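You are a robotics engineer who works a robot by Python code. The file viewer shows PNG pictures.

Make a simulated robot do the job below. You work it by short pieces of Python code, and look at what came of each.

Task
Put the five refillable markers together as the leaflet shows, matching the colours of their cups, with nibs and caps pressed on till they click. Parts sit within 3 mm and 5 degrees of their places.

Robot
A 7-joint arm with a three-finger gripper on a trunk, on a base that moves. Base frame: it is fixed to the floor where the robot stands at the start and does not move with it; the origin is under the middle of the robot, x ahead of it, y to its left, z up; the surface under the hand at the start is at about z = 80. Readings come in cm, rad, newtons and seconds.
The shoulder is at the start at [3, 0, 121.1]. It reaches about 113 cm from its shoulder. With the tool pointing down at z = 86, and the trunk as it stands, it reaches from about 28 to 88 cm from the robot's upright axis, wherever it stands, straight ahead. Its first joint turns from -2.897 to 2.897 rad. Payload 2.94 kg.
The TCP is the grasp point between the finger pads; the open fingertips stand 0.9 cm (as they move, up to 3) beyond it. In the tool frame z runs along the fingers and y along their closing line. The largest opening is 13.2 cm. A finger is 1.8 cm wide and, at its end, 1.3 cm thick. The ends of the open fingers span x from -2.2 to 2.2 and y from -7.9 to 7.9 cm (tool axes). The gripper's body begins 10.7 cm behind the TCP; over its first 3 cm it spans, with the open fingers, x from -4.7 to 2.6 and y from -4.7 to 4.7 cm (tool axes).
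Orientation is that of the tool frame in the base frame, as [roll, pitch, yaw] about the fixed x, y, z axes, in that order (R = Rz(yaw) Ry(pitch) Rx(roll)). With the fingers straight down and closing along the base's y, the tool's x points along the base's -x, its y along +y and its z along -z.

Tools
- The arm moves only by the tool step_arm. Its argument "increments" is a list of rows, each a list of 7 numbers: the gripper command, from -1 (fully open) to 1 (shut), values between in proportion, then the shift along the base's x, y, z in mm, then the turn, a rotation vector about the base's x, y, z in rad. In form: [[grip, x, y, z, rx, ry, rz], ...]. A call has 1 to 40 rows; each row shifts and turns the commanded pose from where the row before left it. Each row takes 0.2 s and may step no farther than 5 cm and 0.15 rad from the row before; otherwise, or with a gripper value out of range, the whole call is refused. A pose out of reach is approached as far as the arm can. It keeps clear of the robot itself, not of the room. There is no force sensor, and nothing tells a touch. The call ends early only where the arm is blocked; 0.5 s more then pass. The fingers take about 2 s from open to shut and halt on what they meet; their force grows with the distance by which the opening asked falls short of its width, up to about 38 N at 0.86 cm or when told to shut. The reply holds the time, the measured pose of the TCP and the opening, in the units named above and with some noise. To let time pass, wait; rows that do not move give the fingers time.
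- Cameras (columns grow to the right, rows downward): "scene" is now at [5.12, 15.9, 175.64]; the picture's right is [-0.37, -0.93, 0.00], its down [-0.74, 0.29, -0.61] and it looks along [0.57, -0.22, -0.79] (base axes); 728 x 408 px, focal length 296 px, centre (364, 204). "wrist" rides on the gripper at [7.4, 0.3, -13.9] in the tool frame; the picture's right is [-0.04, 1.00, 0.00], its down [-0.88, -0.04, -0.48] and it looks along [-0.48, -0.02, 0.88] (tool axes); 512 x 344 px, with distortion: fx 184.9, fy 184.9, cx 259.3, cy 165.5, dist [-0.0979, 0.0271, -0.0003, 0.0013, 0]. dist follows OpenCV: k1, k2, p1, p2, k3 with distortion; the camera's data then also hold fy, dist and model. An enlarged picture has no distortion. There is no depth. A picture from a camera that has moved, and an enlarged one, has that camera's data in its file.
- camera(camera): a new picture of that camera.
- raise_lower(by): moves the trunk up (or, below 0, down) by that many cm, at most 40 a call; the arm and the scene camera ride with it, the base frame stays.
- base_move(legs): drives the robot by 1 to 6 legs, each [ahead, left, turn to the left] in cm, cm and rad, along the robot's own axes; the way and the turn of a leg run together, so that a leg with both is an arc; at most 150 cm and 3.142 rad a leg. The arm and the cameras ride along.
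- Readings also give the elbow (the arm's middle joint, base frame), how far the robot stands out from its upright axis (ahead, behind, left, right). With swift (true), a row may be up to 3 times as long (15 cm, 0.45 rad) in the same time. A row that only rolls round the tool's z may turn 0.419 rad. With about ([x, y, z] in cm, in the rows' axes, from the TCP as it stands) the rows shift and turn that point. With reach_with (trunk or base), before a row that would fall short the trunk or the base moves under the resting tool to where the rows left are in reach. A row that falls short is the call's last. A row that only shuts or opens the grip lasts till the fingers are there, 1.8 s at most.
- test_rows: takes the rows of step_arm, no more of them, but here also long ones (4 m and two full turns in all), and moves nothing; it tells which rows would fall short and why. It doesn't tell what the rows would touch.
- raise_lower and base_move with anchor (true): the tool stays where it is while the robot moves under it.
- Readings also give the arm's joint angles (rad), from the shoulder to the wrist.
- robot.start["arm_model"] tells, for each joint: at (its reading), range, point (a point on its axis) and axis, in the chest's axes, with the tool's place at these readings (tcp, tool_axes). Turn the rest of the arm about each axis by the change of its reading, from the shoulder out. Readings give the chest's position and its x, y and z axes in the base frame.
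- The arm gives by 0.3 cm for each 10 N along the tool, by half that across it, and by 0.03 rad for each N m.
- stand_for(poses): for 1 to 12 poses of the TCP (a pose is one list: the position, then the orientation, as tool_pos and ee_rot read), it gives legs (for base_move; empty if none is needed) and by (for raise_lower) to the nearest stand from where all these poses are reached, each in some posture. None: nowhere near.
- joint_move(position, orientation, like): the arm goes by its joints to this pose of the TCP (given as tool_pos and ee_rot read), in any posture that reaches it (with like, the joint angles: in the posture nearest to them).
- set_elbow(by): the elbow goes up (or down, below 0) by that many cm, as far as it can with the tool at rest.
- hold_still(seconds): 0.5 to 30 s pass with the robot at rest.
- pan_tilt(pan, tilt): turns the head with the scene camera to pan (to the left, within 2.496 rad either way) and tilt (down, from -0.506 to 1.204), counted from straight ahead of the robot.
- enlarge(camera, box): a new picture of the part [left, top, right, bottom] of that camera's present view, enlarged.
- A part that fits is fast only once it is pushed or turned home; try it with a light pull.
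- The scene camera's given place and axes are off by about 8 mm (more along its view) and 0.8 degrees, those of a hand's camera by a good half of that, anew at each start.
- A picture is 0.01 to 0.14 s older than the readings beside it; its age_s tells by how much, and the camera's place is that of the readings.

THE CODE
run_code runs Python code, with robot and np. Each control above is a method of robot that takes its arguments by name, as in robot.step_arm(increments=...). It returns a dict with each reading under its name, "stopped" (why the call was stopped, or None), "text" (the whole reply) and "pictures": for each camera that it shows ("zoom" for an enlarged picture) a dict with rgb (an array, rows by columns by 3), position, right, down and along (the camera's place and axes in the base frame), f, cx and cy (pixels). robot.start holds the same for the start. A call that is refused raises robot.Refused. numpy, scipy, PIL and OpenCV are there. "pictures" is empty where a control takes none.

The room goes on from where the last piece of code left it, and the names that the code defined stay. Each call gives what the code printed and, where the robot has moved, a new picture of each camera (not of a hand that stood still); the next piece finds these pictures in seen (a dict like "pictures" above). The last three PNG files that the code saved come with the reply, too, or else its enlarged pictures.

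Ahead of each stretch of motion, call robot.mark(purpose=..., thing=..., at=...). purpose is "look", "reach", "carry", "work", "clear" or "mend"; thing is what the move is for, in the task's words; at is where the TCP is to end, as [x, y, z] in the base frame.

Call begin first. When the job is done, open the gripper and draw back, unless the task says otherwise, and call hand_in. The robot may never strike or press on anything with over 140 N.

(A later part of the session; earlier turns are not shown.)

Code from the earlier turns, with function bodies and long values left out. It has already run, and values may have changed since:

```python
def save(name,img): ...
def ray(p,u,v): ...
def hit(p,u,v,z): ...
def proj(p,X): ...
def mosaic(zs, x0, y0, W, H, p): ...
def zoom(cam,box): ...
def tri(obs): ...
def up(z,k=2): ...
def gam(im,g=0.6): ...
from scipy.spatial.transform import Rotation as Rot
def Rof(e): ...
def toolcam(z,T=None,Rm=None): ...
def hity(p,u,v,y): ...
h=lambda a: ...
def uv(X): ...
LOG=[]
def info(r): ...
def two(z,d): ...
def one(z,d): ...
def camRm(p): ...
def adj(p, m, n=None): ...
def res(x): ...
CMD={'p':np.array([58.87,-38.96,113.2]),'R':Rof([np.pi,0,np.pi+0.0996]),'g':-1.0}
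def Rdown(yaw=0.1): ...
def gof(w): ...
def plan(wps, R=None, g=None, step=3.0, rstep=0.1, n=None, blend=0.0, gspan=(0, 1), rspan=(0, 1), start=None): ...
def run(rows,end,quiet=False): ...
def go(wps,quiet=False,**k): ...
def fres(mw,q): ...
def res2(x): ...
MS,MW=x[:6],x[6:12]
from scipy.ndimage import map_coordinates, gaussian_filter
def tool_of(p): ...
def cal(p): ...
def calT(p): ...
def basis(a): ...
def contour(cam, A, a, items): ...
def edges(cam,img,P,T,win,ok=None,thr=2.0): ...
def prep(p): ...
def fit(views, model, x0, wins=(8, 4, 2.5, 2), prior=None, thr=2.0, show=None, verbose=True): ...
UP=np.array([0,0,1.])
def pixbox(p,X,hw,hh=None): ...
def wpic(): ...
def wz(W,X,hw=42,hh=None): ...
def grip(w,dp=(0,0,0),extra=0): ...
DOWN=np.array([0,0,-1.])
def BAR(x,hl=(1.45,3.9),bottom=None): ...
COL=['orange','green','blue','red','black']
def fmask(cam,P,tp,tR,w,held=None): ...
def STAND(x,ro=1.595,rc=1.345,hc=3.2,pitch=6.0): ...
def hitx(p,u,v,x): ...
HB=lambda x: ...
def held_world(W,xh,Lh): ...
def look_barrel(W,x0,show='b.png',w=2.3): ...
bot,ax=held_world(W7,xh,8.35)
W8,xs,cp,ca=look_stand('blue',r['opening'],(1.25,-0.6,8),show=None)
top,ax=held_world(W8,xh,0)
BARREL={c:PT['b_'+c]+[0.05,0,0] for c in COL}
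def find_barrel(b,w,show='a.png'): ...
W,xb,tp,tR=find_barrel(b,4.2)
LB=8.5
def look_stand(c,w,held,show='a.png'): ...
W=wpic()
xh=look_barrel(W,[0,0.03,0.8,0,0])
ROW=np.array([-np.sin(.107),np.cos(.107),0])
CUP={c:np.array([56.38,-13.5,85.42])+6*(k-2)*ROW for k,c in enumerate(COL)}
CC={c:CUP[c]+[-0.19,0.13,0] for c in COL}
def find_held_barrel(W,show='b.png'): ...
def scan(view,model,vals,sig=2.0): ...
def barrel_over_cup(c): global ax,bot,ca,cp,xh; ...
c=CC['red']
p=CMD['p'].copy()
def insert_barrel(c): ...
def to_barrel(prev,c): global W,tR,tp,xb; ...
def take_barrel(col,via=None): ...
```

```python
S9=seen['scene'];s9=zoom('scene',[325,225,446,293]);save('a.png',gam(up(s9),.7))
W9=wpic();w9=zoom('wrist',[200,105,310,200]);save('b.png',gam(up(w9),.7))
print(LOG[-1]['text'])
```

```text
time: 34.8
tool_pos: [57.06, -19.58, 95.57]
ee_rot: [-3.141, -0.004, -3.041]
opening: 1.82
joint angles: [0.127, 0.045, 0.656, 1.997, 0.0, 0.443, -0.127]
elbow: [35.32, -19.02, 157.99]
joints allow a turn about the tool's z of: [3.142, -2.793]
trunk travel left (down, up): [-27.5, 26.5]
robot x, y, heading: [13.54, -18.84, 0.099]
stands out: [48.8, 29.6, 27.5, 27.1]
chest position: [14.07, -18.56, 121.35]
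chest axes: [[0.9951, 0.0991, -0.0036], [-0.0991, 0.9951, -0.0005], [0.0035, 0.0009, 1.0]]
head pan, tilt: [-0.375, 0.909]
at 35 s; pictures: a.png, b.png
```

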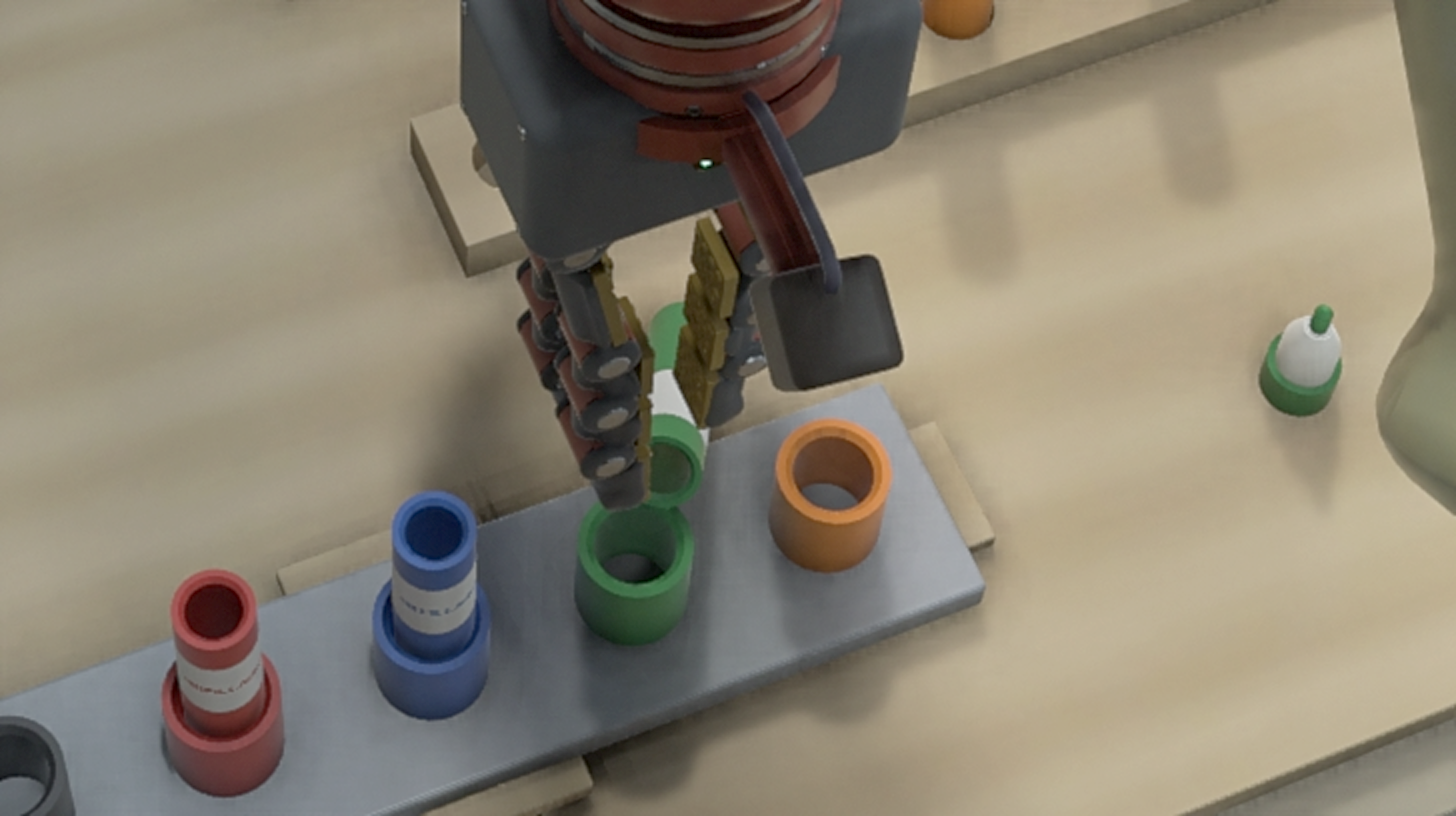

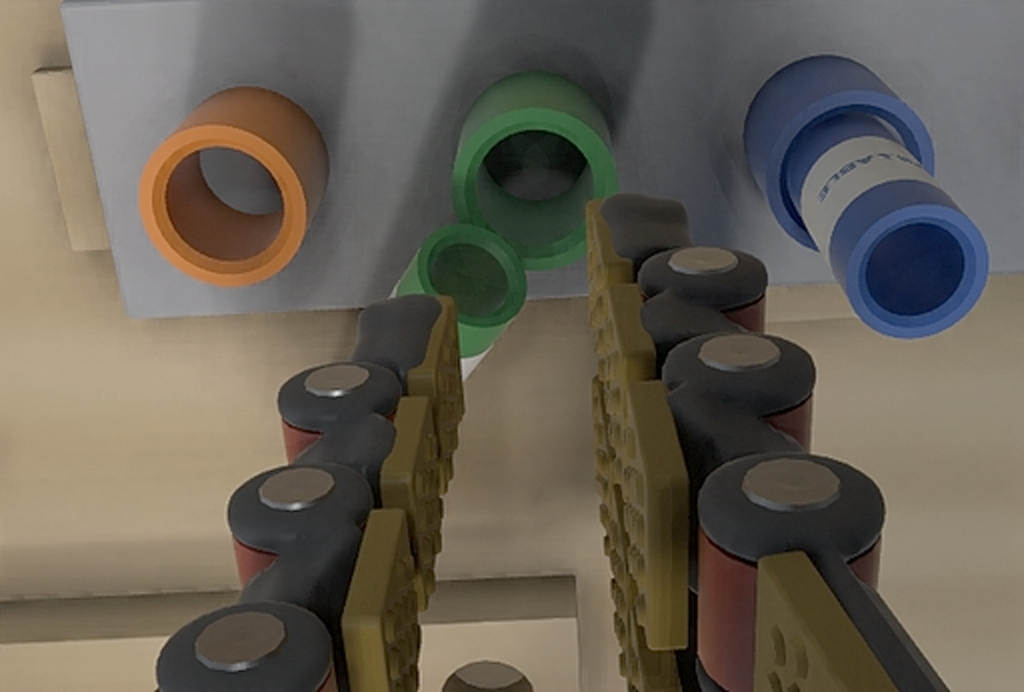

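```python
for nm in ('W3','w3a','W4','w4a','W5','w5a','w5c','w5d','W6','W7','W8','W9','w9'):
    print(nm,globals()[nm]['position'],globals()[nm]['age_s'])
print([ (l['time'],l['opening']) for l in LOG])
tp,tR=tool_of(W9)
w9b=zoom('wrist',[208,115,293,172])
cs=adj(s9,MS)
T0,_=tri([(cal(w9),472/2,275/2),(cs,667/2,468/2)]);print('top',T0)
print('foot guess',hit(cs,688/2,325/2,82))
IT=[('c',0,1.1,'all'),('c',-.137,.766,'all'),('c',-1.315,1.1,'front'),('c',-3.913,1.1,'front'),('s',-0.3,-8,1.1,1.1),('c',-8.35,1.1,'front')]
for zt in (86,86.5,87): print(zt,hit(cal(w9),472/2,275/2,zt),hit(cs,667/2,468/2,zt))
print('scene cups',hit(cs,635/2,545/2,85.42),hit(cs,833/2,475/2,85.42),CUP['green'],CUP['orange'])
```

```text
W3 [ 66.96 -50.07 104.21] 0.033
w3a [ 66.96 -50.07 104.21] 0.033
W4 [ 67.29 -50.06 104.2 ] 0.051
w4a [ 67.29 -50.06 104.2 ] 0.051
W5 [ 49.36 -13.86 109.91] 0.038
w5a [ 49.36 -13.86 109.91] 0.038
w5c [ 49.36 -13.86 109.91] 0.038
w5d [ 49.36 -13.86 109.91] 0.038
W6 [ 49.15 -13.84 107.52] 0.039
W7 [ 49.17 -13.92 104.13] 0.023
W8 [ 48.9  -13.7  103.91] 0.042
W9 [ 49.93 -19.81 109.66] 0.042
w9 [ 49.93 -19.81 109.66] 0.042
[(1.8, 13.22), (5.1, 4.62), (6.6, 4.62), (7.5, 2.15), (12.1, 2.1), (13.2, 2.1), (14.3, 2.1), (16.4, 4.19), (18.6, 4.19), (19.8, 4.19), (20.7, 2.12), (23.1, 2.12), (24.7, 2.12), (25.9, 4.17), (29.5, 4.17), (30.5, 4.17), (31.9, 2.11), (34.8, 1.82)]
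top [ 57.656 -20.44   88.098]
foot guess [ 64.645 -23.657  82.   ]
86 [ 58.515 -20.472  86.   ] [ 58.539 -20.885  86.   ]
86.5 [ 58.329 -20.456  86.5  ] [ 58.31  -20.786  86.5  ]
87 [ 58.143 -20.44   87.   ] [ 58.08  -20.687  87.   ]
scene cups [ 56.83  -19.465  85.42 ] [ 57.398 -25.391  85.42 ] [ 57.021 -19.466  85.42 ] [ 57.662 -25.431  85.42 ]
at 35 s; pictures: 115_zoom.png
```

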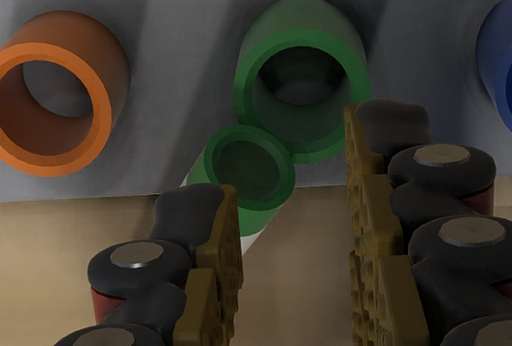

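```python
xsS=fit([(cs,None)],lambda x:[STAND(np.r_[x[0],x[1],85.42,0,0,0.107],hc=3.19)[k] for k in (0,1)],[56.15,-13.5],wins=(5,3,2),verbose=True)
oc=(tp,tR,1.82)
xsW=fit([(cal(w9),oc)],lambda x:[STAND(np.r_[x,0,0.002,0.107],hc=3.19)[k] for k in (0,1,2)],[56.36,-13.4,85.4],wins=(5,3,2))
def shifted(c,d): q=dict(c);q['position']=np.array(c['position'])+d;return q
B0=np.array([56.38,-13.5,85.42])
cS=shifted(cs,B0-np.r_[xsS,85.42]);dW=B0-xsW;cW=shifted(cal(w9b),dW);oc=(tp+dW,tR,1.82)
def AX(az,el): return np.array([np.cos(el)*np.cos(az),np.cos(el)*np.sin(az),np.sin(el)])
IT=[('c',0,1.1,'all'),('c',-.137,.766,'all'),('c',-1.315,1.1,'front'),('c',-3.913,1.1,'front'),('s',-0.1,-8,1.1,1.1),('c',-8.35,1.1,'front')]
xg=fit([(cW,oc),(cS,oc)],lambda x:[(x[:3],AX(x[3],x[4]),IT)],[58.4,-20.55,86.35,np.arctan2(3,-6.3),0.58],wins=(8,5,3,2),show='a.png',thr=1)
print('foot',xg[:3]-8.5*AX(*xg[3:]),np.degrees(xg[3:]))
```

```text
fit [ 56.237 -13.528] n 251 med 0.1 inl 0.99
fit [ 56.362 -13.373  85.371] n 402 med 0.08 inl 0.98
fit [ 58.315 -20.565  86.62    2.705   0.602] n 209 med 0.16 inl 0.93
foot [ 64.664 -23.529  81.807] [154.969  34.48 ]
at 35 s; pictures: a.png
```

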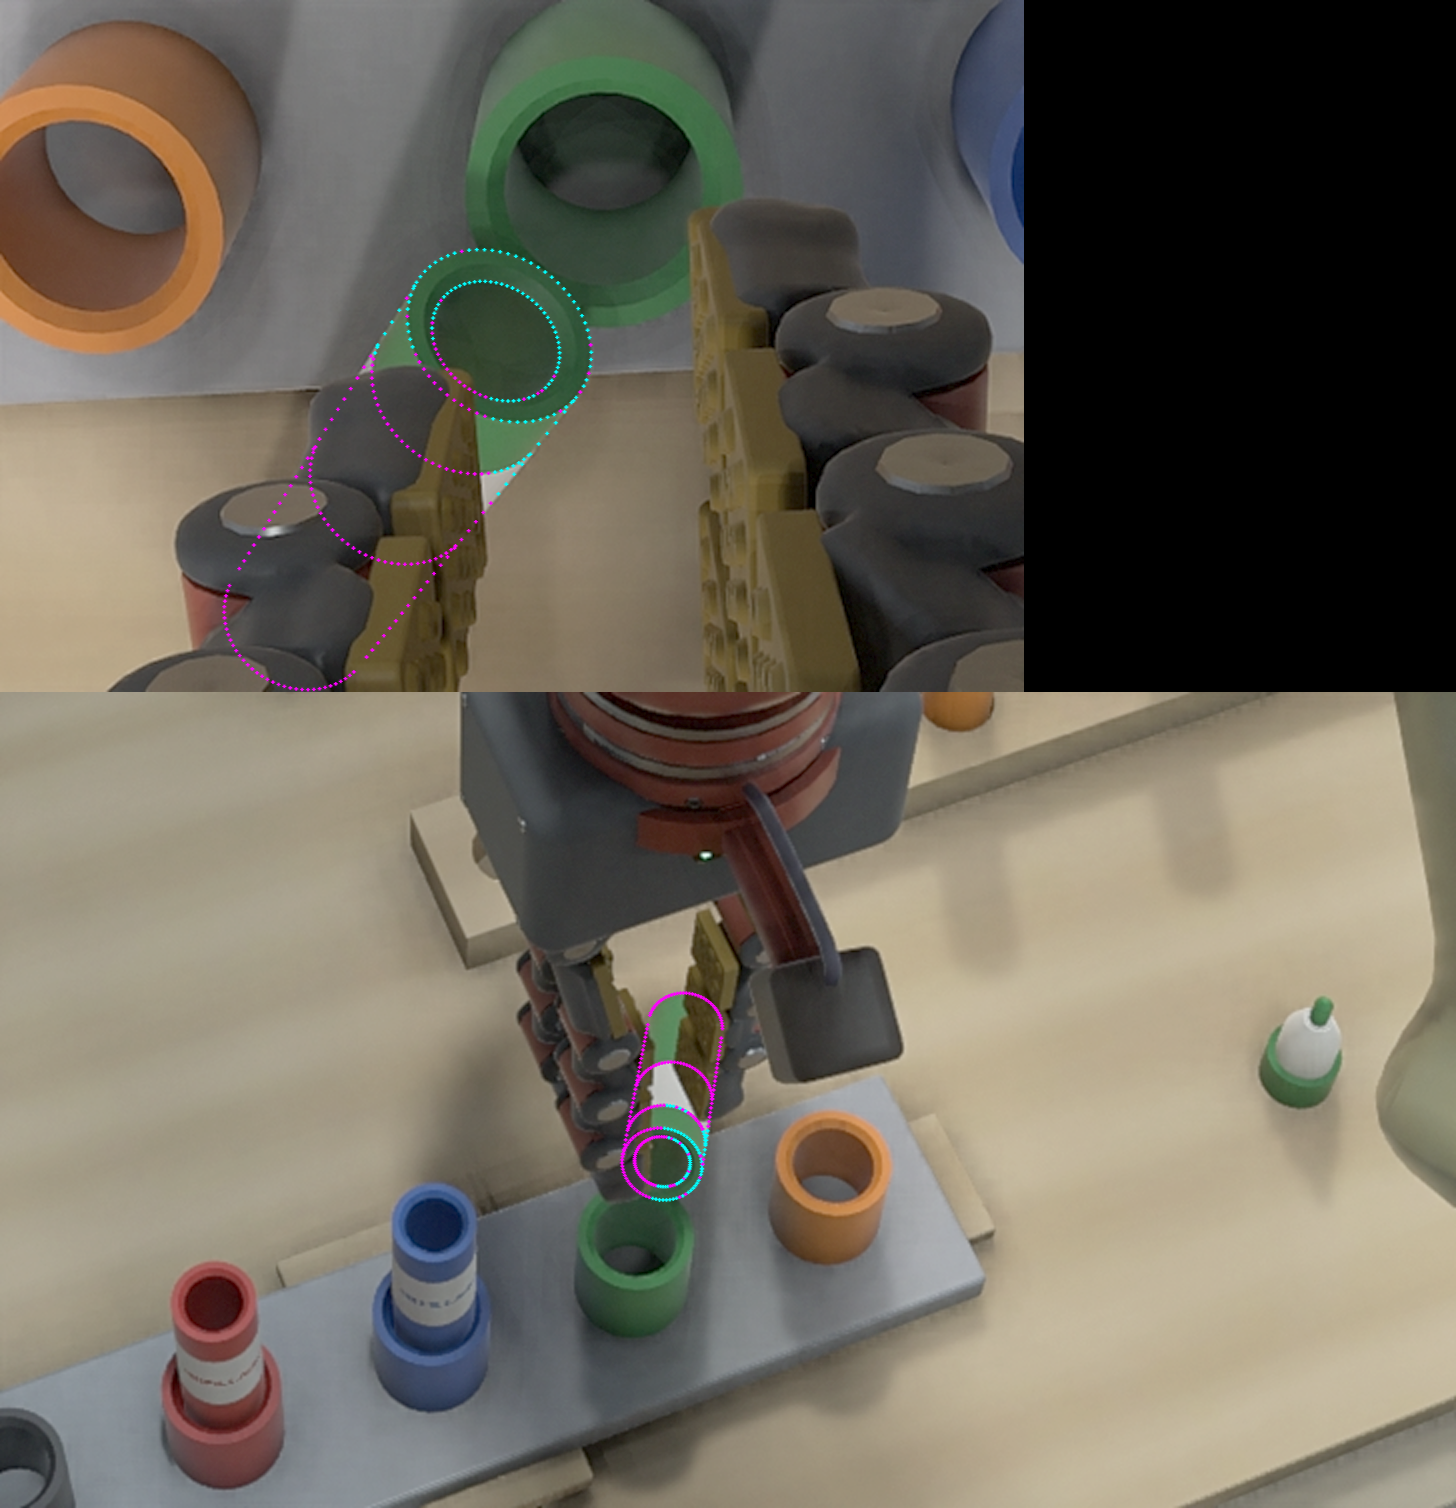

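```python
def hand_pts(w):
    P=[]
    for xc,sg in ((1.3,1),(-1.3,1),(0,-1)):
        for x in (xc-.9,xc,xc+.9):
            for z in np.arange(-5.5,3.01,0.5):
                for e in (0,0.65,1.3): P.append([x,sg*(w/2+e),z])
            for zc,ec,rr in ((0.27,1.28,.76),(-2.4,1.34,.76),(-5.0,1.4,.87)):
                for t in np.linspace(-np.pi/2,np.pi/2,7): P.append([x,sg*(w/2+ec+rr*np.cos(t)),zc+rr*np.sin(t)])
            for z in np.arange(-10.5,-5.4,1): P.append([x,sg*max(w/2+2.25,4.0),z])
    for x in np.linspace(-4.7,2.6,5):
        for y in np.linspace(-4.7,4.7,5):
            for z in (-10.7,-14,-17): P.append([x,y,z])
    for x in (5.5,9.5):
        for y in (-1.5,2.2):
            for z in (-12.5,-17): P.append([x,y,z])
    return np.array(P)
def sd_cyl(P,c,r,z1): 
    dr=np.hypot(P[:,0]-c[0],P[:,1]-c[1])-r;dz=P[:,2]-z1
    return np.where((dr>0)&(dz>0),np.hypot(dr,dz),np.maximum(dr,dz))
def sd_box(P,c,yaw,hx,hy,z1):
    d=P[:,:2]-np.array(c[:2]);u=abs(d@[np.cos(yaw),np.sin(yaw)])-hx;v=abs(d@[-np.sin(yaw),np.cos(yaw)])-hy;q=np.c_[u,v,P[:,2]-z1]
    return np.linalg.norm(np.maximum(q,0),axis=1)+np.minimum(q.max(1),0)
def sd_now(P):
    D=[P[:,2]-81.0,sd_box(P,B0,.107,3.45,15.5,82.23)]+[sd_cyl(P,CUP[c],1.6,85.42) for c in COL]+[sd_cyl(P,CUP[c],1.15,90.75) for c in ('blue','red')]
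    return np.min(D,0)
bax=AX(*xg[3:]);gtop=xg[:3].copy()
lat=np.cross(bax,UP);lat/=np.linalg.norm(lat);print(bax,lat)
def gpose(beta,s,zg,roll,flip=False):
    y=Rot.from_rotvec(bax*roll).apply(lat);n=np.cross(y,bax)   # n: up-side normal
    z=-(bax*np.cos(beta)+n*np.sin(beta))
    if flip: y=-y
    Rm=np.stack([np.cross(y,z),y,z],1);return gtop-s*bax-zg*z,Rm
out=[]
HP=np.vstack([hand_pts(3.3),hand_pts(2.2)])
for flip in (False,True):
  for beta in np.radians([0,15,25,35,45,55,65,75]):
    for s in (1.2,1.6,2,2.4,2.8,3.2):
        for zg in (1.2,1.6,2.0):
            for roll in np.radians([-30,-20,-10,0,10,20,30]):
                p,Rm=gpose(beta,s,zg,roll,flip);out.append((sd_now(HP@Rm.T+p).min(),flip,np.degrees(beta),s,zg,np.degrees(roll)))
out=np.array(out)
for flip in (0,1):
  for b in (0,15,25,35,45,55,65,75):
    for zg in (1.2,1.6,2.0):
        o=out[(out[:,1]==flip)&(abs(out[:,2]-b)<1)&(out[:,4]==zg)];o0=o[abs(o[:,5])<1];print(o[o[:,0].argmax()],o0[o0[:,0].argmax()])
```

```text
[-0.747  0.349  0.566] [ 0.423  0.906 -0.   ]
[ -0.081   0.      0.      2.      1.2   -20.   ] [-0.614  0.     0.     1.2    1.2    0.   ]
[ -0.059   0.      0.      1.2     1.6   -20.   ] [-0.614  0.     0.     1.6    1.6    0.   ]
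[ -0.025   0.      0.      1.2     2.    -20.   ] [-0.614  0.     0.     2.     2.     0.   ]
[  0.049   0.     15.      1.6     1.2   -20.   ] [-0.326  0.    15.     2.4    1.2    0.   ]
[  0.066   0.     15.      1.2     1.6   -30.   ] [-0.248  0.    15.     2.8    1.6    0.   ]
[  0.136   0.     15.      1.6     2.    -30.   ] [-0.208  0.    15.     3.2    2.     0.   ]
[  0.005   0.     25.      1.6     1.2   -20.   ] [-0.243  0.    25.     2.4    1.2    0.   ]
[  0.09   0.    25.     1.2    1.6  -30.  ] [-0.196  0.    25.     2.8    1.6    0.   ]
[  0.166   0.     25.      1.2     2.    -30.   ] [-0.146  0.    25.     3.2    2.     0.   ]
[ -0.02   0.    35.     1.2    1.2  -20.  ] [-0.159  0.    35.     2.4    1.2    0.   ]
[  0.041   0.     35.      1.6     1.6   -20.   ] [-0.072  0.    35.     2.8    1.6    0.   ]
[  0.174   0.     35.      1.2     2.    -30.   ] [ 0.076  0.    35.     3.2    2.     0.   ]
[ -0.023   0.     45.      1.2     1.2   -20.   ] [-0.056  0.    45.     2.4    1.2    0.   ]
[ 0.121  0.    45.     3.2    1.6   10.   ] [ 0.111  0.    45.     2.8    1.6    0.   ]
[ 0.171  0.    45.     3.2    2.    20.   ] [ 0.147  0.    45.     3.2    2.     0.   ]
[-0.038  0.    55.     2.4    1.2    0.   ] [-0.038  0.    55.     2.4    1.2    0.   ]
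[ 0.137  0.    55.     2.8    1.6    0.   ] [ 0.137  0.    55.     2.8    1.6    0.   ]
[  0.194   0.     55.      2.8     2.    -10.   ] [ 0.157  0.    55.     3.2    2.     0.   ]
[ 0.017  0.    65.     2.8    1.2    0.   ] [ 0.017  0.    65.     2.8    1.2    0.   ]
[ 0.137  0.    65.     3.2    1.6    0.   ] [ 0.137  0.    65.     3.2    1.6    0.   ]
[  0.186   0.     65.      2.8     2.    -10.   ] [ 0.14  0.   65.    3.2   2.    0.  ]
[-0.056  0.    75.     3.2    1.2    0.   ] [-0.056  0.    75.     3.2    1.2    0.   ]
[ 0.137  0.    75.     3.2    1.6    0.   ] [ 0.137  0.    75.     3.2    1.6    0.   ]
[  0.145   0.     75.      1.6     2.    -10.   ] [ 0.136  0.    75.     3.2    2.     0.   ]
[-0.049  1.     0.     1.6    1.2    0.   ] [-0.049  1.     0.     1.6    1.2    0.   ]
[-0.049  1.     0.     2.     1.6    0.   ] [-0.049  1.     0.     2.     1.6    0.   ]
[-0.045  1.     0.     1.2    2.     0.   ] [-0.045  1.     0.     1.2    2.     0.   ]
[ 0.028  1.    15.     1.6    1.2    0.   ] [ 0.028  1.    15.     1.6    1.2    0.   ]
[ 0.051  1.    15.     2.     1.6    0.   ] [ 0.051  1.    15.     2.     1.6    0.   ]
[ 0.077  1.    15.     2.4    2.     0.   ] [ 0.077  1.    15.     2.4    2.     0.   ]
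[ 0.101  1.    25.     1.6    1.2    0.   ] [ 0.101  1.    25.     1.6    1.2    0.   ]
[ 0.137  1.    25.     2.     1.6    0.   ] [ 0.137  1.    25.     2.     1.6    0.   ]
[ 0.139  1.    25.     2.4    2.     0.   ] [ 0.139  1.    25.     2.4    2.     0.   ]
[ 0.138  1.    35.     1.6    1.2    0.   ] [ 0.138  1.    35.     1.6    1.2    0.   ]
[ 0.137  1.    35.     2.     1.6    0.   ] [ 0.137  1.    35.     2.     1.6    0.   ]
[ 0.142  1.    35.     2.4    2.     0.   ] [ 0.142  1.    35.     2.4    2.     0.   ]
[ 0.149  1.    45.     1.6    1.2    0.   ] [ 0.149  1.    45.     1.6    1.2    0.   ]
[ 0.139  1.    45.     2.4    1.6    0.   ] [ 0.139  1.    45.     2.4    1.6    0.   ]
[ 0.155  1.    45.     2.8    2.     0.   ] [ 0.155  1.    45.     2.8    2.     0.   ]
[ 0.148  1.    55.     2.     1.2    0.   ] [ 0.148  1.    55.     2.     1.2    0.   ]
[ 0.191  1.    55.     2.8    1.6    0.   ] [ 0.191  1.    55.     2.8    1.6    0.   ]
[ 0.333  1.    55.     2.     2.    30.   ] [ 0.192  1.    55.     2.8    2.     0.   ]
[ 0.152  1.    65.     2.     1.2    0.   ] [ 0.152  1.    65.     2.     1.2    0.   ]
[ 0.159  1.    65.     2.     1.6    0.   ] [ 0.159  1.    65.     2.     1.6    0.   ]
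[ 0.334  1.    65.     2.4    2.    30.   ] [ 0.161  1.    65.     2.     2.     0.   ]
[ 0.089  1.    75.     2.4    1.2    0.   ] [ 0.089  1.    75.     2.4    1.2    0.   ]
[ 0.137  1.    75.     3.2    1.6    0.   ] [ 0.137  1.    75.     3.2    1.6    0.   ]
[ 0.395  1.    75.     2.4    2.    30.   ] [ 0.151  1.    75.     2.     2.     0.   ]
at 35 s; pictures: none, as the robot has not moved
```

```python
beta=np.pi/2-xg[4]
pG,RG=gpose(beta,2.8,1.95,0);pG=pG+0.1*lat
print(pG,Rot.from_matrix(RG).as_euler('xyz'),sd_now(np.vstack([hand_pts(3.1)@RG.T+pG+[0,0,dz] for dz in (0,.5,1,2,3)])).min())
Rup=Rot.from_rotvec([0,0,0.107-(xg[3]-np.pi)]).as_matrix()@Rot.from_rotvec(lat*beta).as_matrix()
print(Rup@bax)
RI=Rup@RG
footT=RG.T@(gtop-8.5*bax-pG);pI=CUP['green']+[0,0,-3.0]-RI@footT
rows,e=plan([pG],R=RG);rows2,e=plan([pG+[0,0,6]],start=e);rows3,e=plan([pI+[0,0,5]],R=RI,start=e);rows4,e=plan([pI],start=e)
print(pI,len(rows+rows2+rows3+rows4));print(robot.test_rows(increments=rows+rows2+rows3+rows4)['text'])
OFF=np.array([-0.13,0.14,0])
robot.mark(purpose='mend',thing='fallen green barrel',at=list(pG))
r=go([pG+OFF+[0,0,4.5]],R=RG,g=gof(3.1),gspan=(0,.2),step=2,rstep=0.1)
W=wpic();tp,tR=tool_of(W);za_=wz(W,gtop-1.5*bax,55,42);oc=(tp,tR,3.1)
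xsW=fit([(cal(za_),oc)],lambda x:[STAND(np.r_[x,0,0.002,0.107],hc=3.19)[k] for k in (0,1)],B0,wins=(10,5,3,2),show='b.png')
xg2=fit([(cal(za_),oc)],lambda x:[(x[:3],AX(x[3],x[4]),IT)],np.r_[gtop+xsW-B0,xg[3:]],wins=(8,5,3,2),show='a.png',thr=1)
```

```text
[ 60.449 -21.45   86.984] [-3.142  0.     2.705] 0.3372961854474661
[0. 0. 1.]
[ 58.608 -19.195  89.224] 27
every row is in reach
t 36.7 cmd [ 60.319 -21.31   91.484] err [ 0.181 -0.14  -0.114] rot [0.005 0.004 0.001] open 3.02 stopped None
fit [ 56.192 -13.459  85.481] n 270 med 0.08 inl 0.97
fit [ 58.135 -20.529  86.674   2.706   0.608] n 259 med 0.14 inl 0.95
at 37 s; pictures: scene, wrist, b.png, a.png
```

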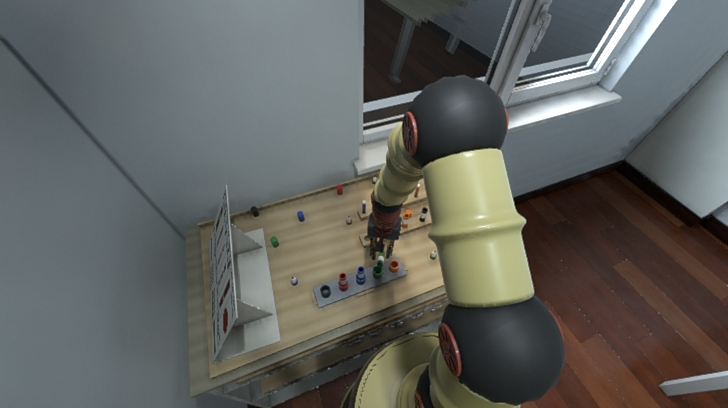

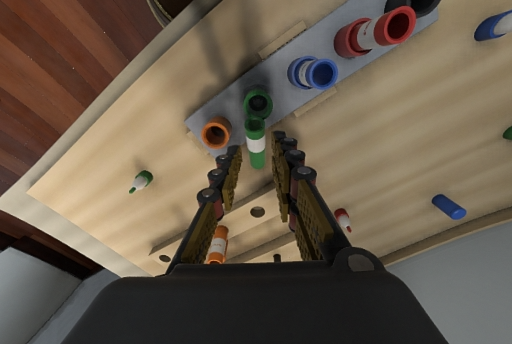

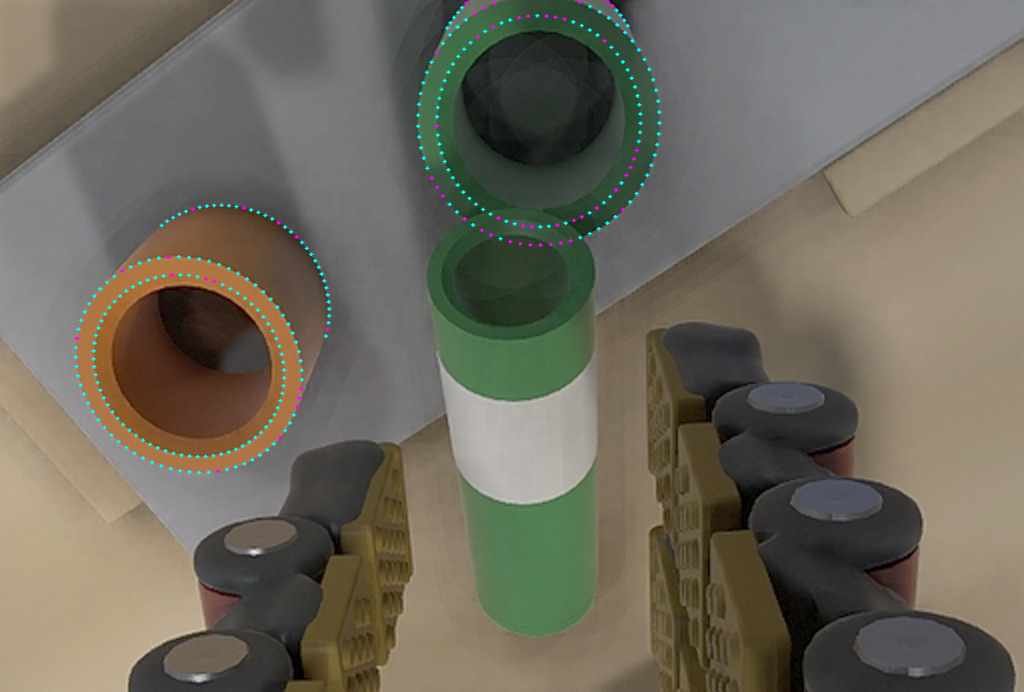

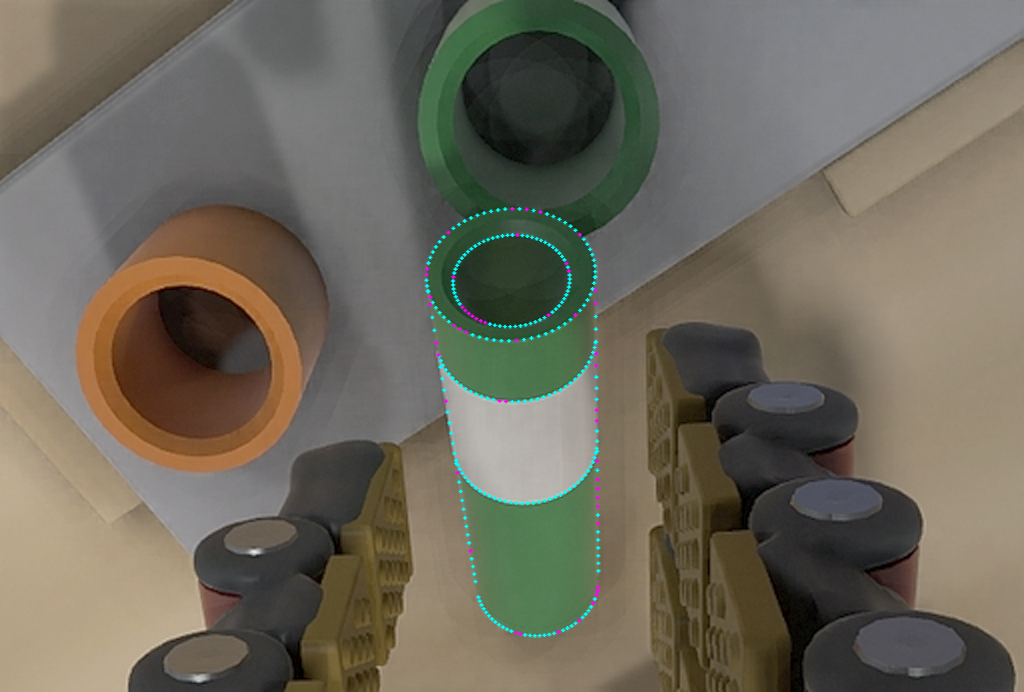

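```python
d=pG+(xg2[:3]-gtop)-tp;print(d)
p=CMD['p'].copy()
rows,e=plan([p+[d[0],d[1],-1.0]],n=2);rows2,e=plan([p+d],n=4,start=e)
r=run(rows+rows2,e)
def held_oblique(W,x0,w,show='a.png',wins=(10,6,3,2)):
    tp,tR=tool_of(W);z=wz(W,tp+tR@[-.5,0,2.5],62,46)
    return fit([(calT(z),(np.zeros(3),np.eye(3),w))],lambda x:[(x[:3],[np.sin(x[3]),x[4],-np.cos(x[3])],IT)],x0,wins=wins,show=show,thr=1)
xo=held_oblique(wpic(),np.r_[RG.T@(gtop-pG),beta,0],3.1,show='b.png')
r=grip(1.4)
xo=held_oblique(wpic(),xo+[0,0.1,0,0,0],2.3)
```

```text
[-0.115  0.063 -4.521]
t 38.3 cmd [ 60.204 -21.248  86.963] err [ 0.056 -0.272 -0.143] rot [0.005 0.001 0.001] open 3.02 stopped None
fit [ 2.216 -0.048  0.348  0.966  0.004] n 271 med 0.14 inl 0.97
t 39.9 cmd [ 60.204 -21.248  86.963] err [ 0.066 -0.292 -0.103] rot [0.004 0.002 0.001] open 2.15 stopped None
fit [2.221 0.033 0.348 0.968 0.012] n 237 med 0.12 inl 0.97
at 40 s; pictures: scene, wrist, b.png, a.png
```

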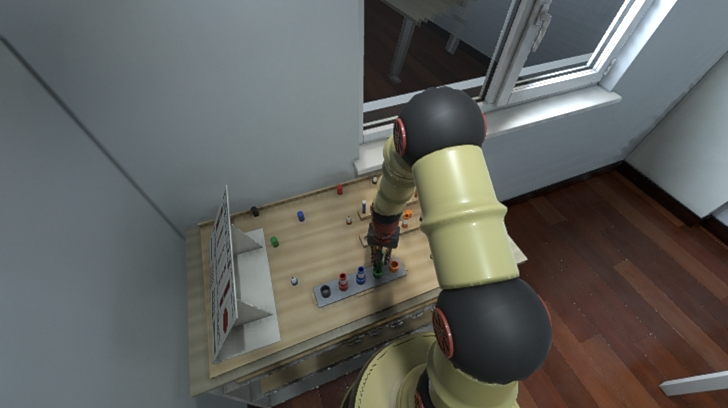

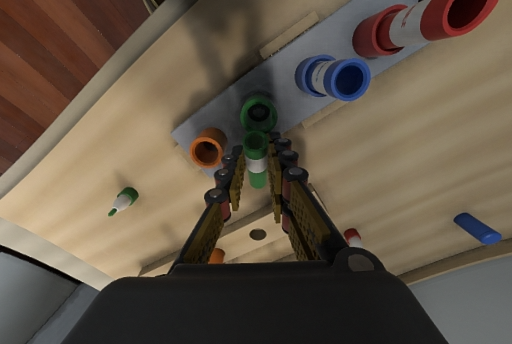

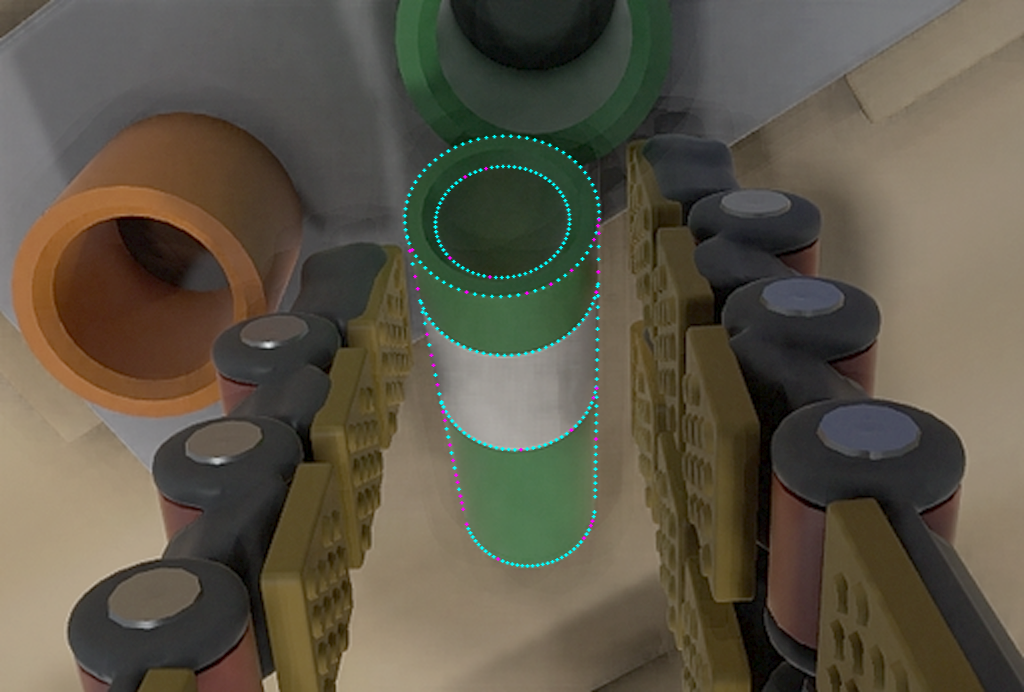

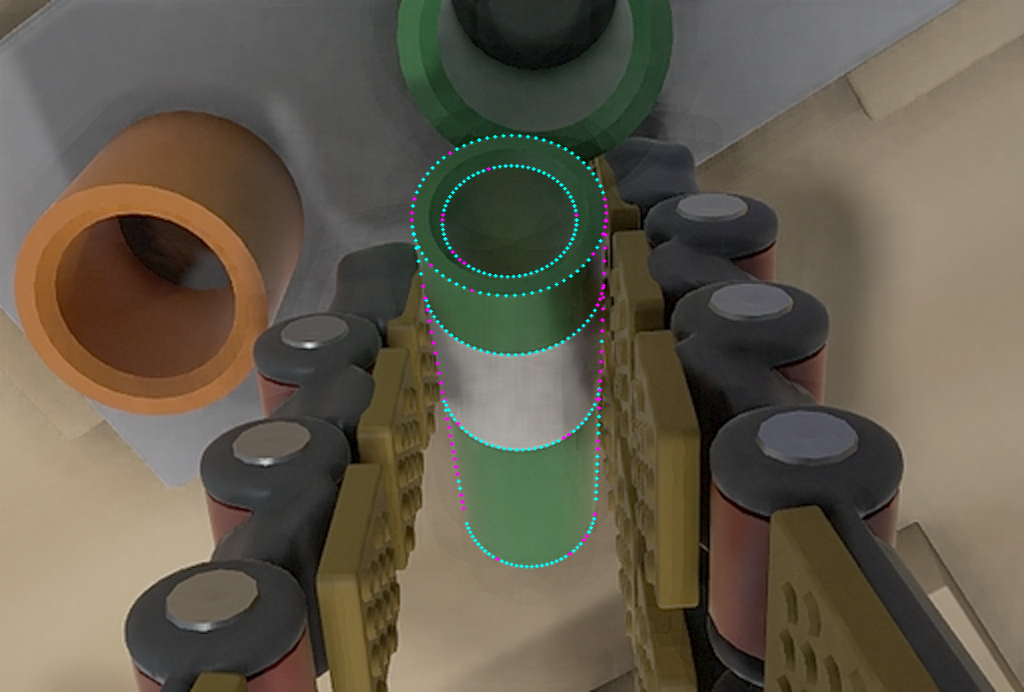

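```python
def poses(rows,st=None):
    st=st or CMD;p=st['p'].copy();Rm=st['R'].copy();out=[]
    for r_ in rows:
        for k in range(3):
            p=p+np.array(r_[1:4])/30;Rm=Rot.from_rotvec(np.array(r_[4:])/3).as_matrix()@Rm;out.append((p.copy(),Rm.copy()))
    return out
def align(a,b):
    a=a/np.linalg.norm(a);v=np.cross(a,b);s=np.linalg.norm(v);return Rot.from_rotvec(v/max(s,1e-12)*np.arctan2(s,a@b)).as_matrix()
aT=np.array([np.sin(xo[3]),xo[4],-np.cos(xo[3])]);aT/=np.linalg.norm(aT);footT=xo[:3]-8.5*aT
RI=align(RI@aT,UP)@RI
pH=CUP['green']+[0,0,1.0]-RI@footT+OFF
rows,e=plan([CMD['p']+[0,0,7.3],pH],R=RI,blend=2,rspan=(0.25,1),n=15)
BP=np.array([xo[:3]-s*aT for s in np.linspace(1,8.5,16)])
print([round(sd_now(BP@Rm.T+p-OFF).min()-1.1,2) for p,Rm in poses(rows)])
print([round(sd_now(hand_pts(2.2)@Rm.T+p-OFF).min(),2) for p,Rm in poses(rows)], max(np.linalg.norm(r_[4:]) for r_ in rows))
print(robot.test_rows(increments=rows)['text'])
robot.mark(purpose='mend',thing='green barrel into its cup',at=list(pI))
r=run(rows,e);print(r['joint angles'])
W=wpic();xo=held_oblique(W,xo,2.3,show='b.png')
W,xs,cp,ca=look_stand('green',2.15,None)
```

```text
[np.float64(-0.18), np.float64(-0.06), np.float64(0.06), np.float64(0.21), np.float64(0.37), np.float64(0.53), np.float64(0.71), np.float64(0.89), np.float64(1.03), np.float64(1.21), np.float64(1.39), np.float64(1.56), np.float64(1.74), np.float64(1.92), np.float64(2.08), np.float64(2.23), np.float64(2.33), np.float64(2.44), np.float64(2.55), np.float64(2.59), np.float64(2.56), np.float64(2.54), np.float64(2.54), np.float64(2.56), np.float64(2.6), np.float64(2.67), np.float64(2.74), np.float64(2.6), np.float64(2.44), np.float64(2.26), np.float64(1.93), np.float64(1.61), np.float64(1.33), np.float64(1.0), np.float64(0.7), np.float64(0.44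), np.float64(0.24), np.float64(0.1), np.float64(0.05), np.float64(0.01), np.float64(-0.02), np.float64(-0.05), np.float64(-0.07), np.float64(-0.08), np.float64(-0.1)]
[np.float64(0.19), np.float64(0.19), np.float64(0.19), np.float64(0.19), np.float64(0.19), np.float64(0.19), np.float64(0.19), np.float64(0.19), np.float64(0.19), np.float64(0.23), np.float64(0.4), np.float64(0.59), np.float64(0.83), np.float64(1.1), np.float64(1.37), np.float64(1.68), np.float64(1.97), np.float64(2.22), np.float64(2.44), np.float64(2.66), np.float64(2.88), np.float64(3.12), np.float64(3.36), np.float64(3.61), np.float64(3.86), np.float64(4.0), np.float64(4.01), np.float64(4.0), np.float64(4.02), np.float64(4.09), np.float64(4.06), np.float64(4.02), np.float64(3.96), np.float64(3.83), np.float64(3.67), np.float64(3.53), np.float64(3.38), np.float64(3.22), np.float64(3.07), np.float64(2.96), np.float64(2.85), np.float64(2.71), np.float64(2.61), np.float64(2.52), np.float64(2.43)] 0.12240978035082369
every row is in reach
t 43.4 cmd [ 58.429 -19.173  93.288] err [ 0.091 -0.137  0.022] rot [-0.     0.004  0.001] open 2.15 stopped None
[0.082, 0.764, 0.442, 1.377, -0.065, 1.524, -0.059]
fit [2.21  0.025 0.374 0.972 0.011] n 257 med 0.06 inl 1.0
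fit [ 56.073 -13.49   85.546  -0.     -0.      0.106] n 437 med 0.11 inl 0.99
at 43 s; pictures: scene, wrist, b.png, a.png
```

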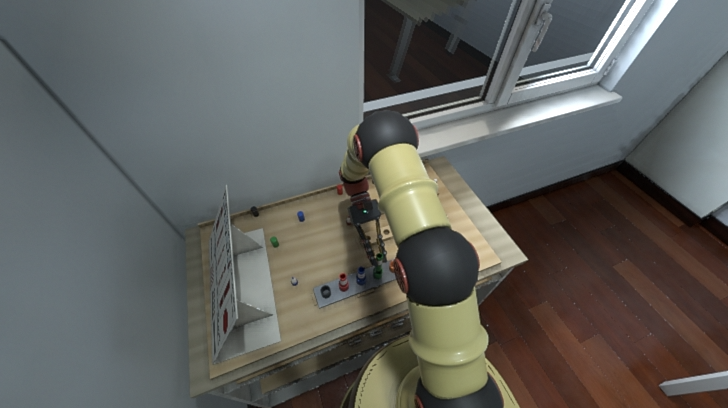

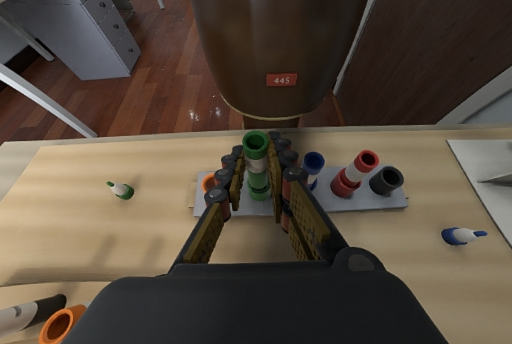

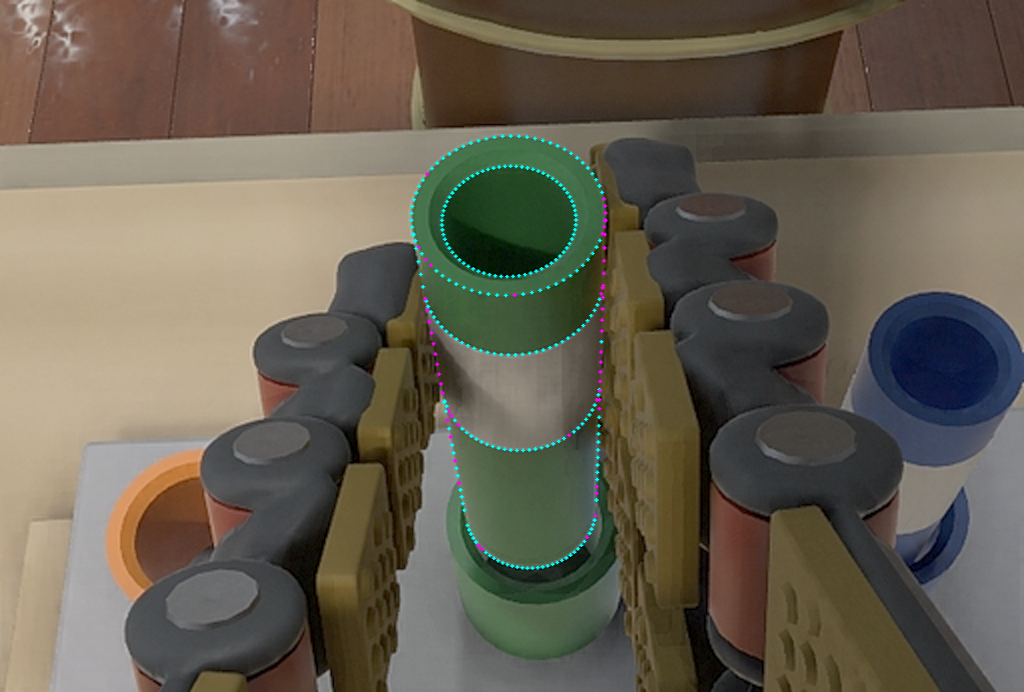

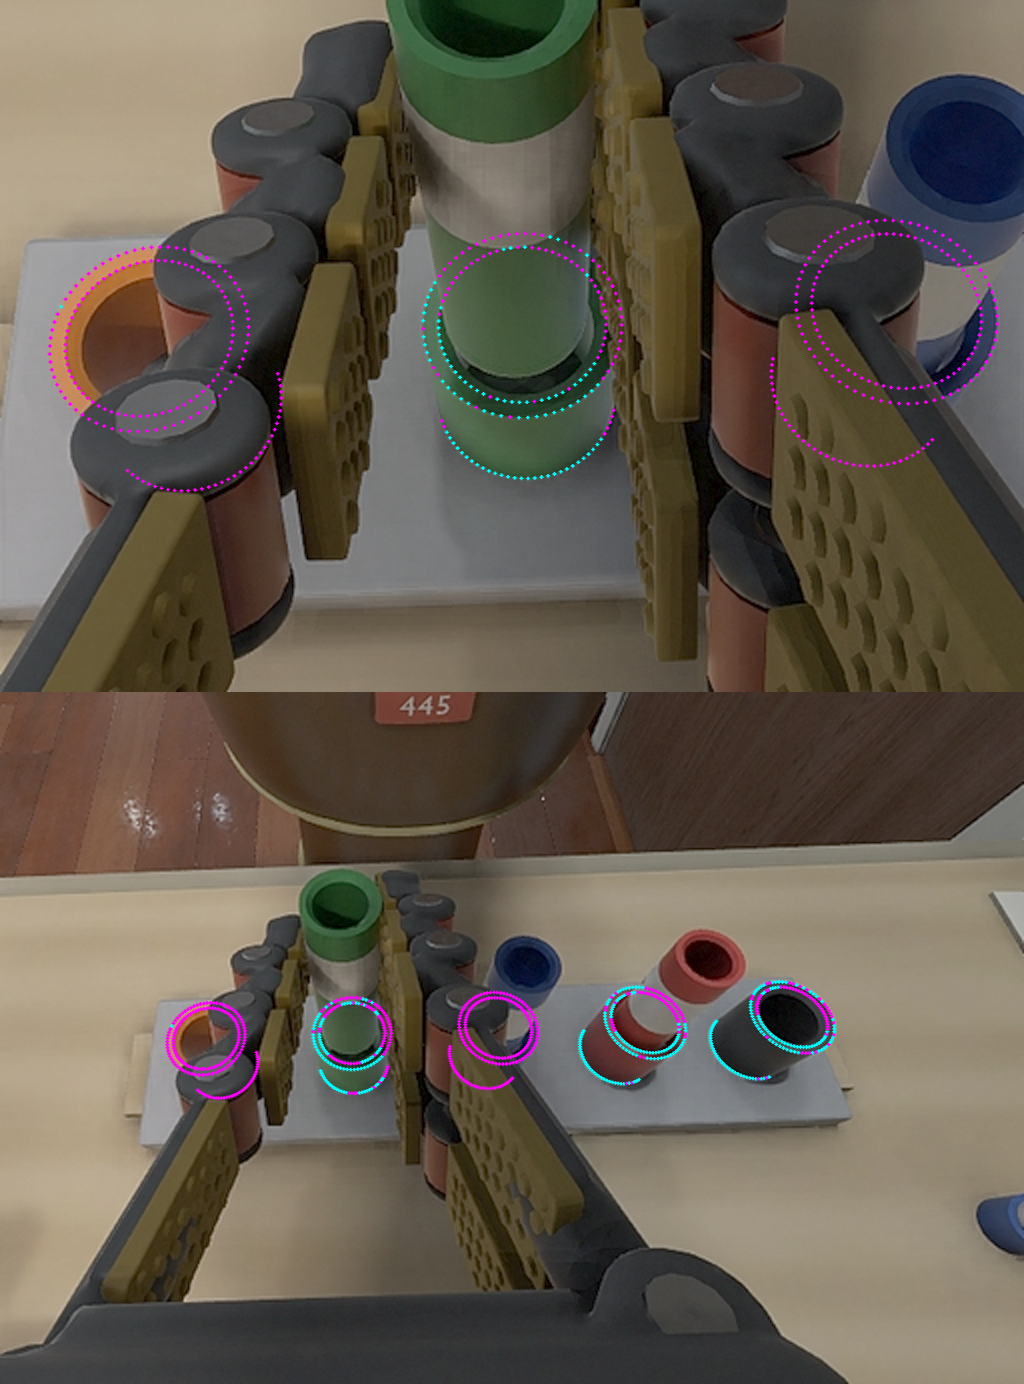

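```python
def obl_world(W,xo,L):
    tp,tR=tool_of(W);a=np.array([np.sin(xo[3]),xo[4],-np.cos(xo[3])]);a/=np.linalg.norm(a)
    return tp+tR@(xo[:3]-L*a),tR@a
bot,ax=obl_world(W,xo,8.5);print('bottom-cup',bot-cp,'tilt',ax-ca)
tp,tR=tool_of(W);d=cp+[0,0,-3.1]-bot
Pf=hand_pts(2.2)@tR.T+tp+d;print('finger clearance to rim',sd_cyl(Pf,cp,1.6,cp[2]).min())
p=CMD['p'].copy()
rows,e=plan([p+[d[0],d[1],-((bot-cp)[2]-0.4)]],n=2)
r=run(rows,e)
W,xs,cp,ca=look_stand('green',2.15,None,show=None);xo=held_oblique(W,xo,2.3,show='b.png')
bot,ax=obl_world(W,xo,8.5);print('bottom-cup',bot-cp,'tilt',ax-ca)
if np.hypot(*(bot-cp)[:2])<0.15:
    r=go([CMD['p']+cp+[0,0,-3.1]-bot],n=4)
    W,xs,cp,ca=look_stand('green',2.15,None,show='a.png');xo=held_oblique(W,xo,2.3,show='b.png')
    bot,ax=obl_world(W,xo,8.5);print('bottom-cup',bot-cp,'tilt',ax-ca)
```

```text
bottom-cup [ 0.3   -0.051  1.054] tilt [-0.002 -0.003 -0.   ]
finger clearance to rim 0.29276204517135795
t 44.0 cmd [ 58.129 -19.123  92.634] err [ 0.111 -0.177 -0.094] rot [-0.     0.004  0.001] open 2.15 stopped None
fit [ 56.046 -13.513  85.574  -0.      0.002   0.106] n 465 med 0.11 inl 0.98
fit [2.209 0.025 0.375 0.972 0.01 ] n 254 med 0.07 inl 0.99
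bottom-cup [-0.022 -0.026  0.355] tilt [-0.004 -0.004 -0.   ]
t 45.3 cmd [ 58.152 -19.097  89.178] err [ 0.178 -0.233 -0.138] rot [-0.     0.004  0.001] open 2.15 stopped None
fit [ 56.03  -13.504  85.583  -0.      0.002   0.106] n 505 med 0.11 inl 0.98
fit [2.21  0.025 0.375 0.973 0.011] n 221 med 0.08 inl 0.98
bottom-cup [ 0.031  0.053 -3.141] tilt [-0.005 -0.003 -0.   ]
at 45 s; pictures: scene, wrist, a.png, b.png
```

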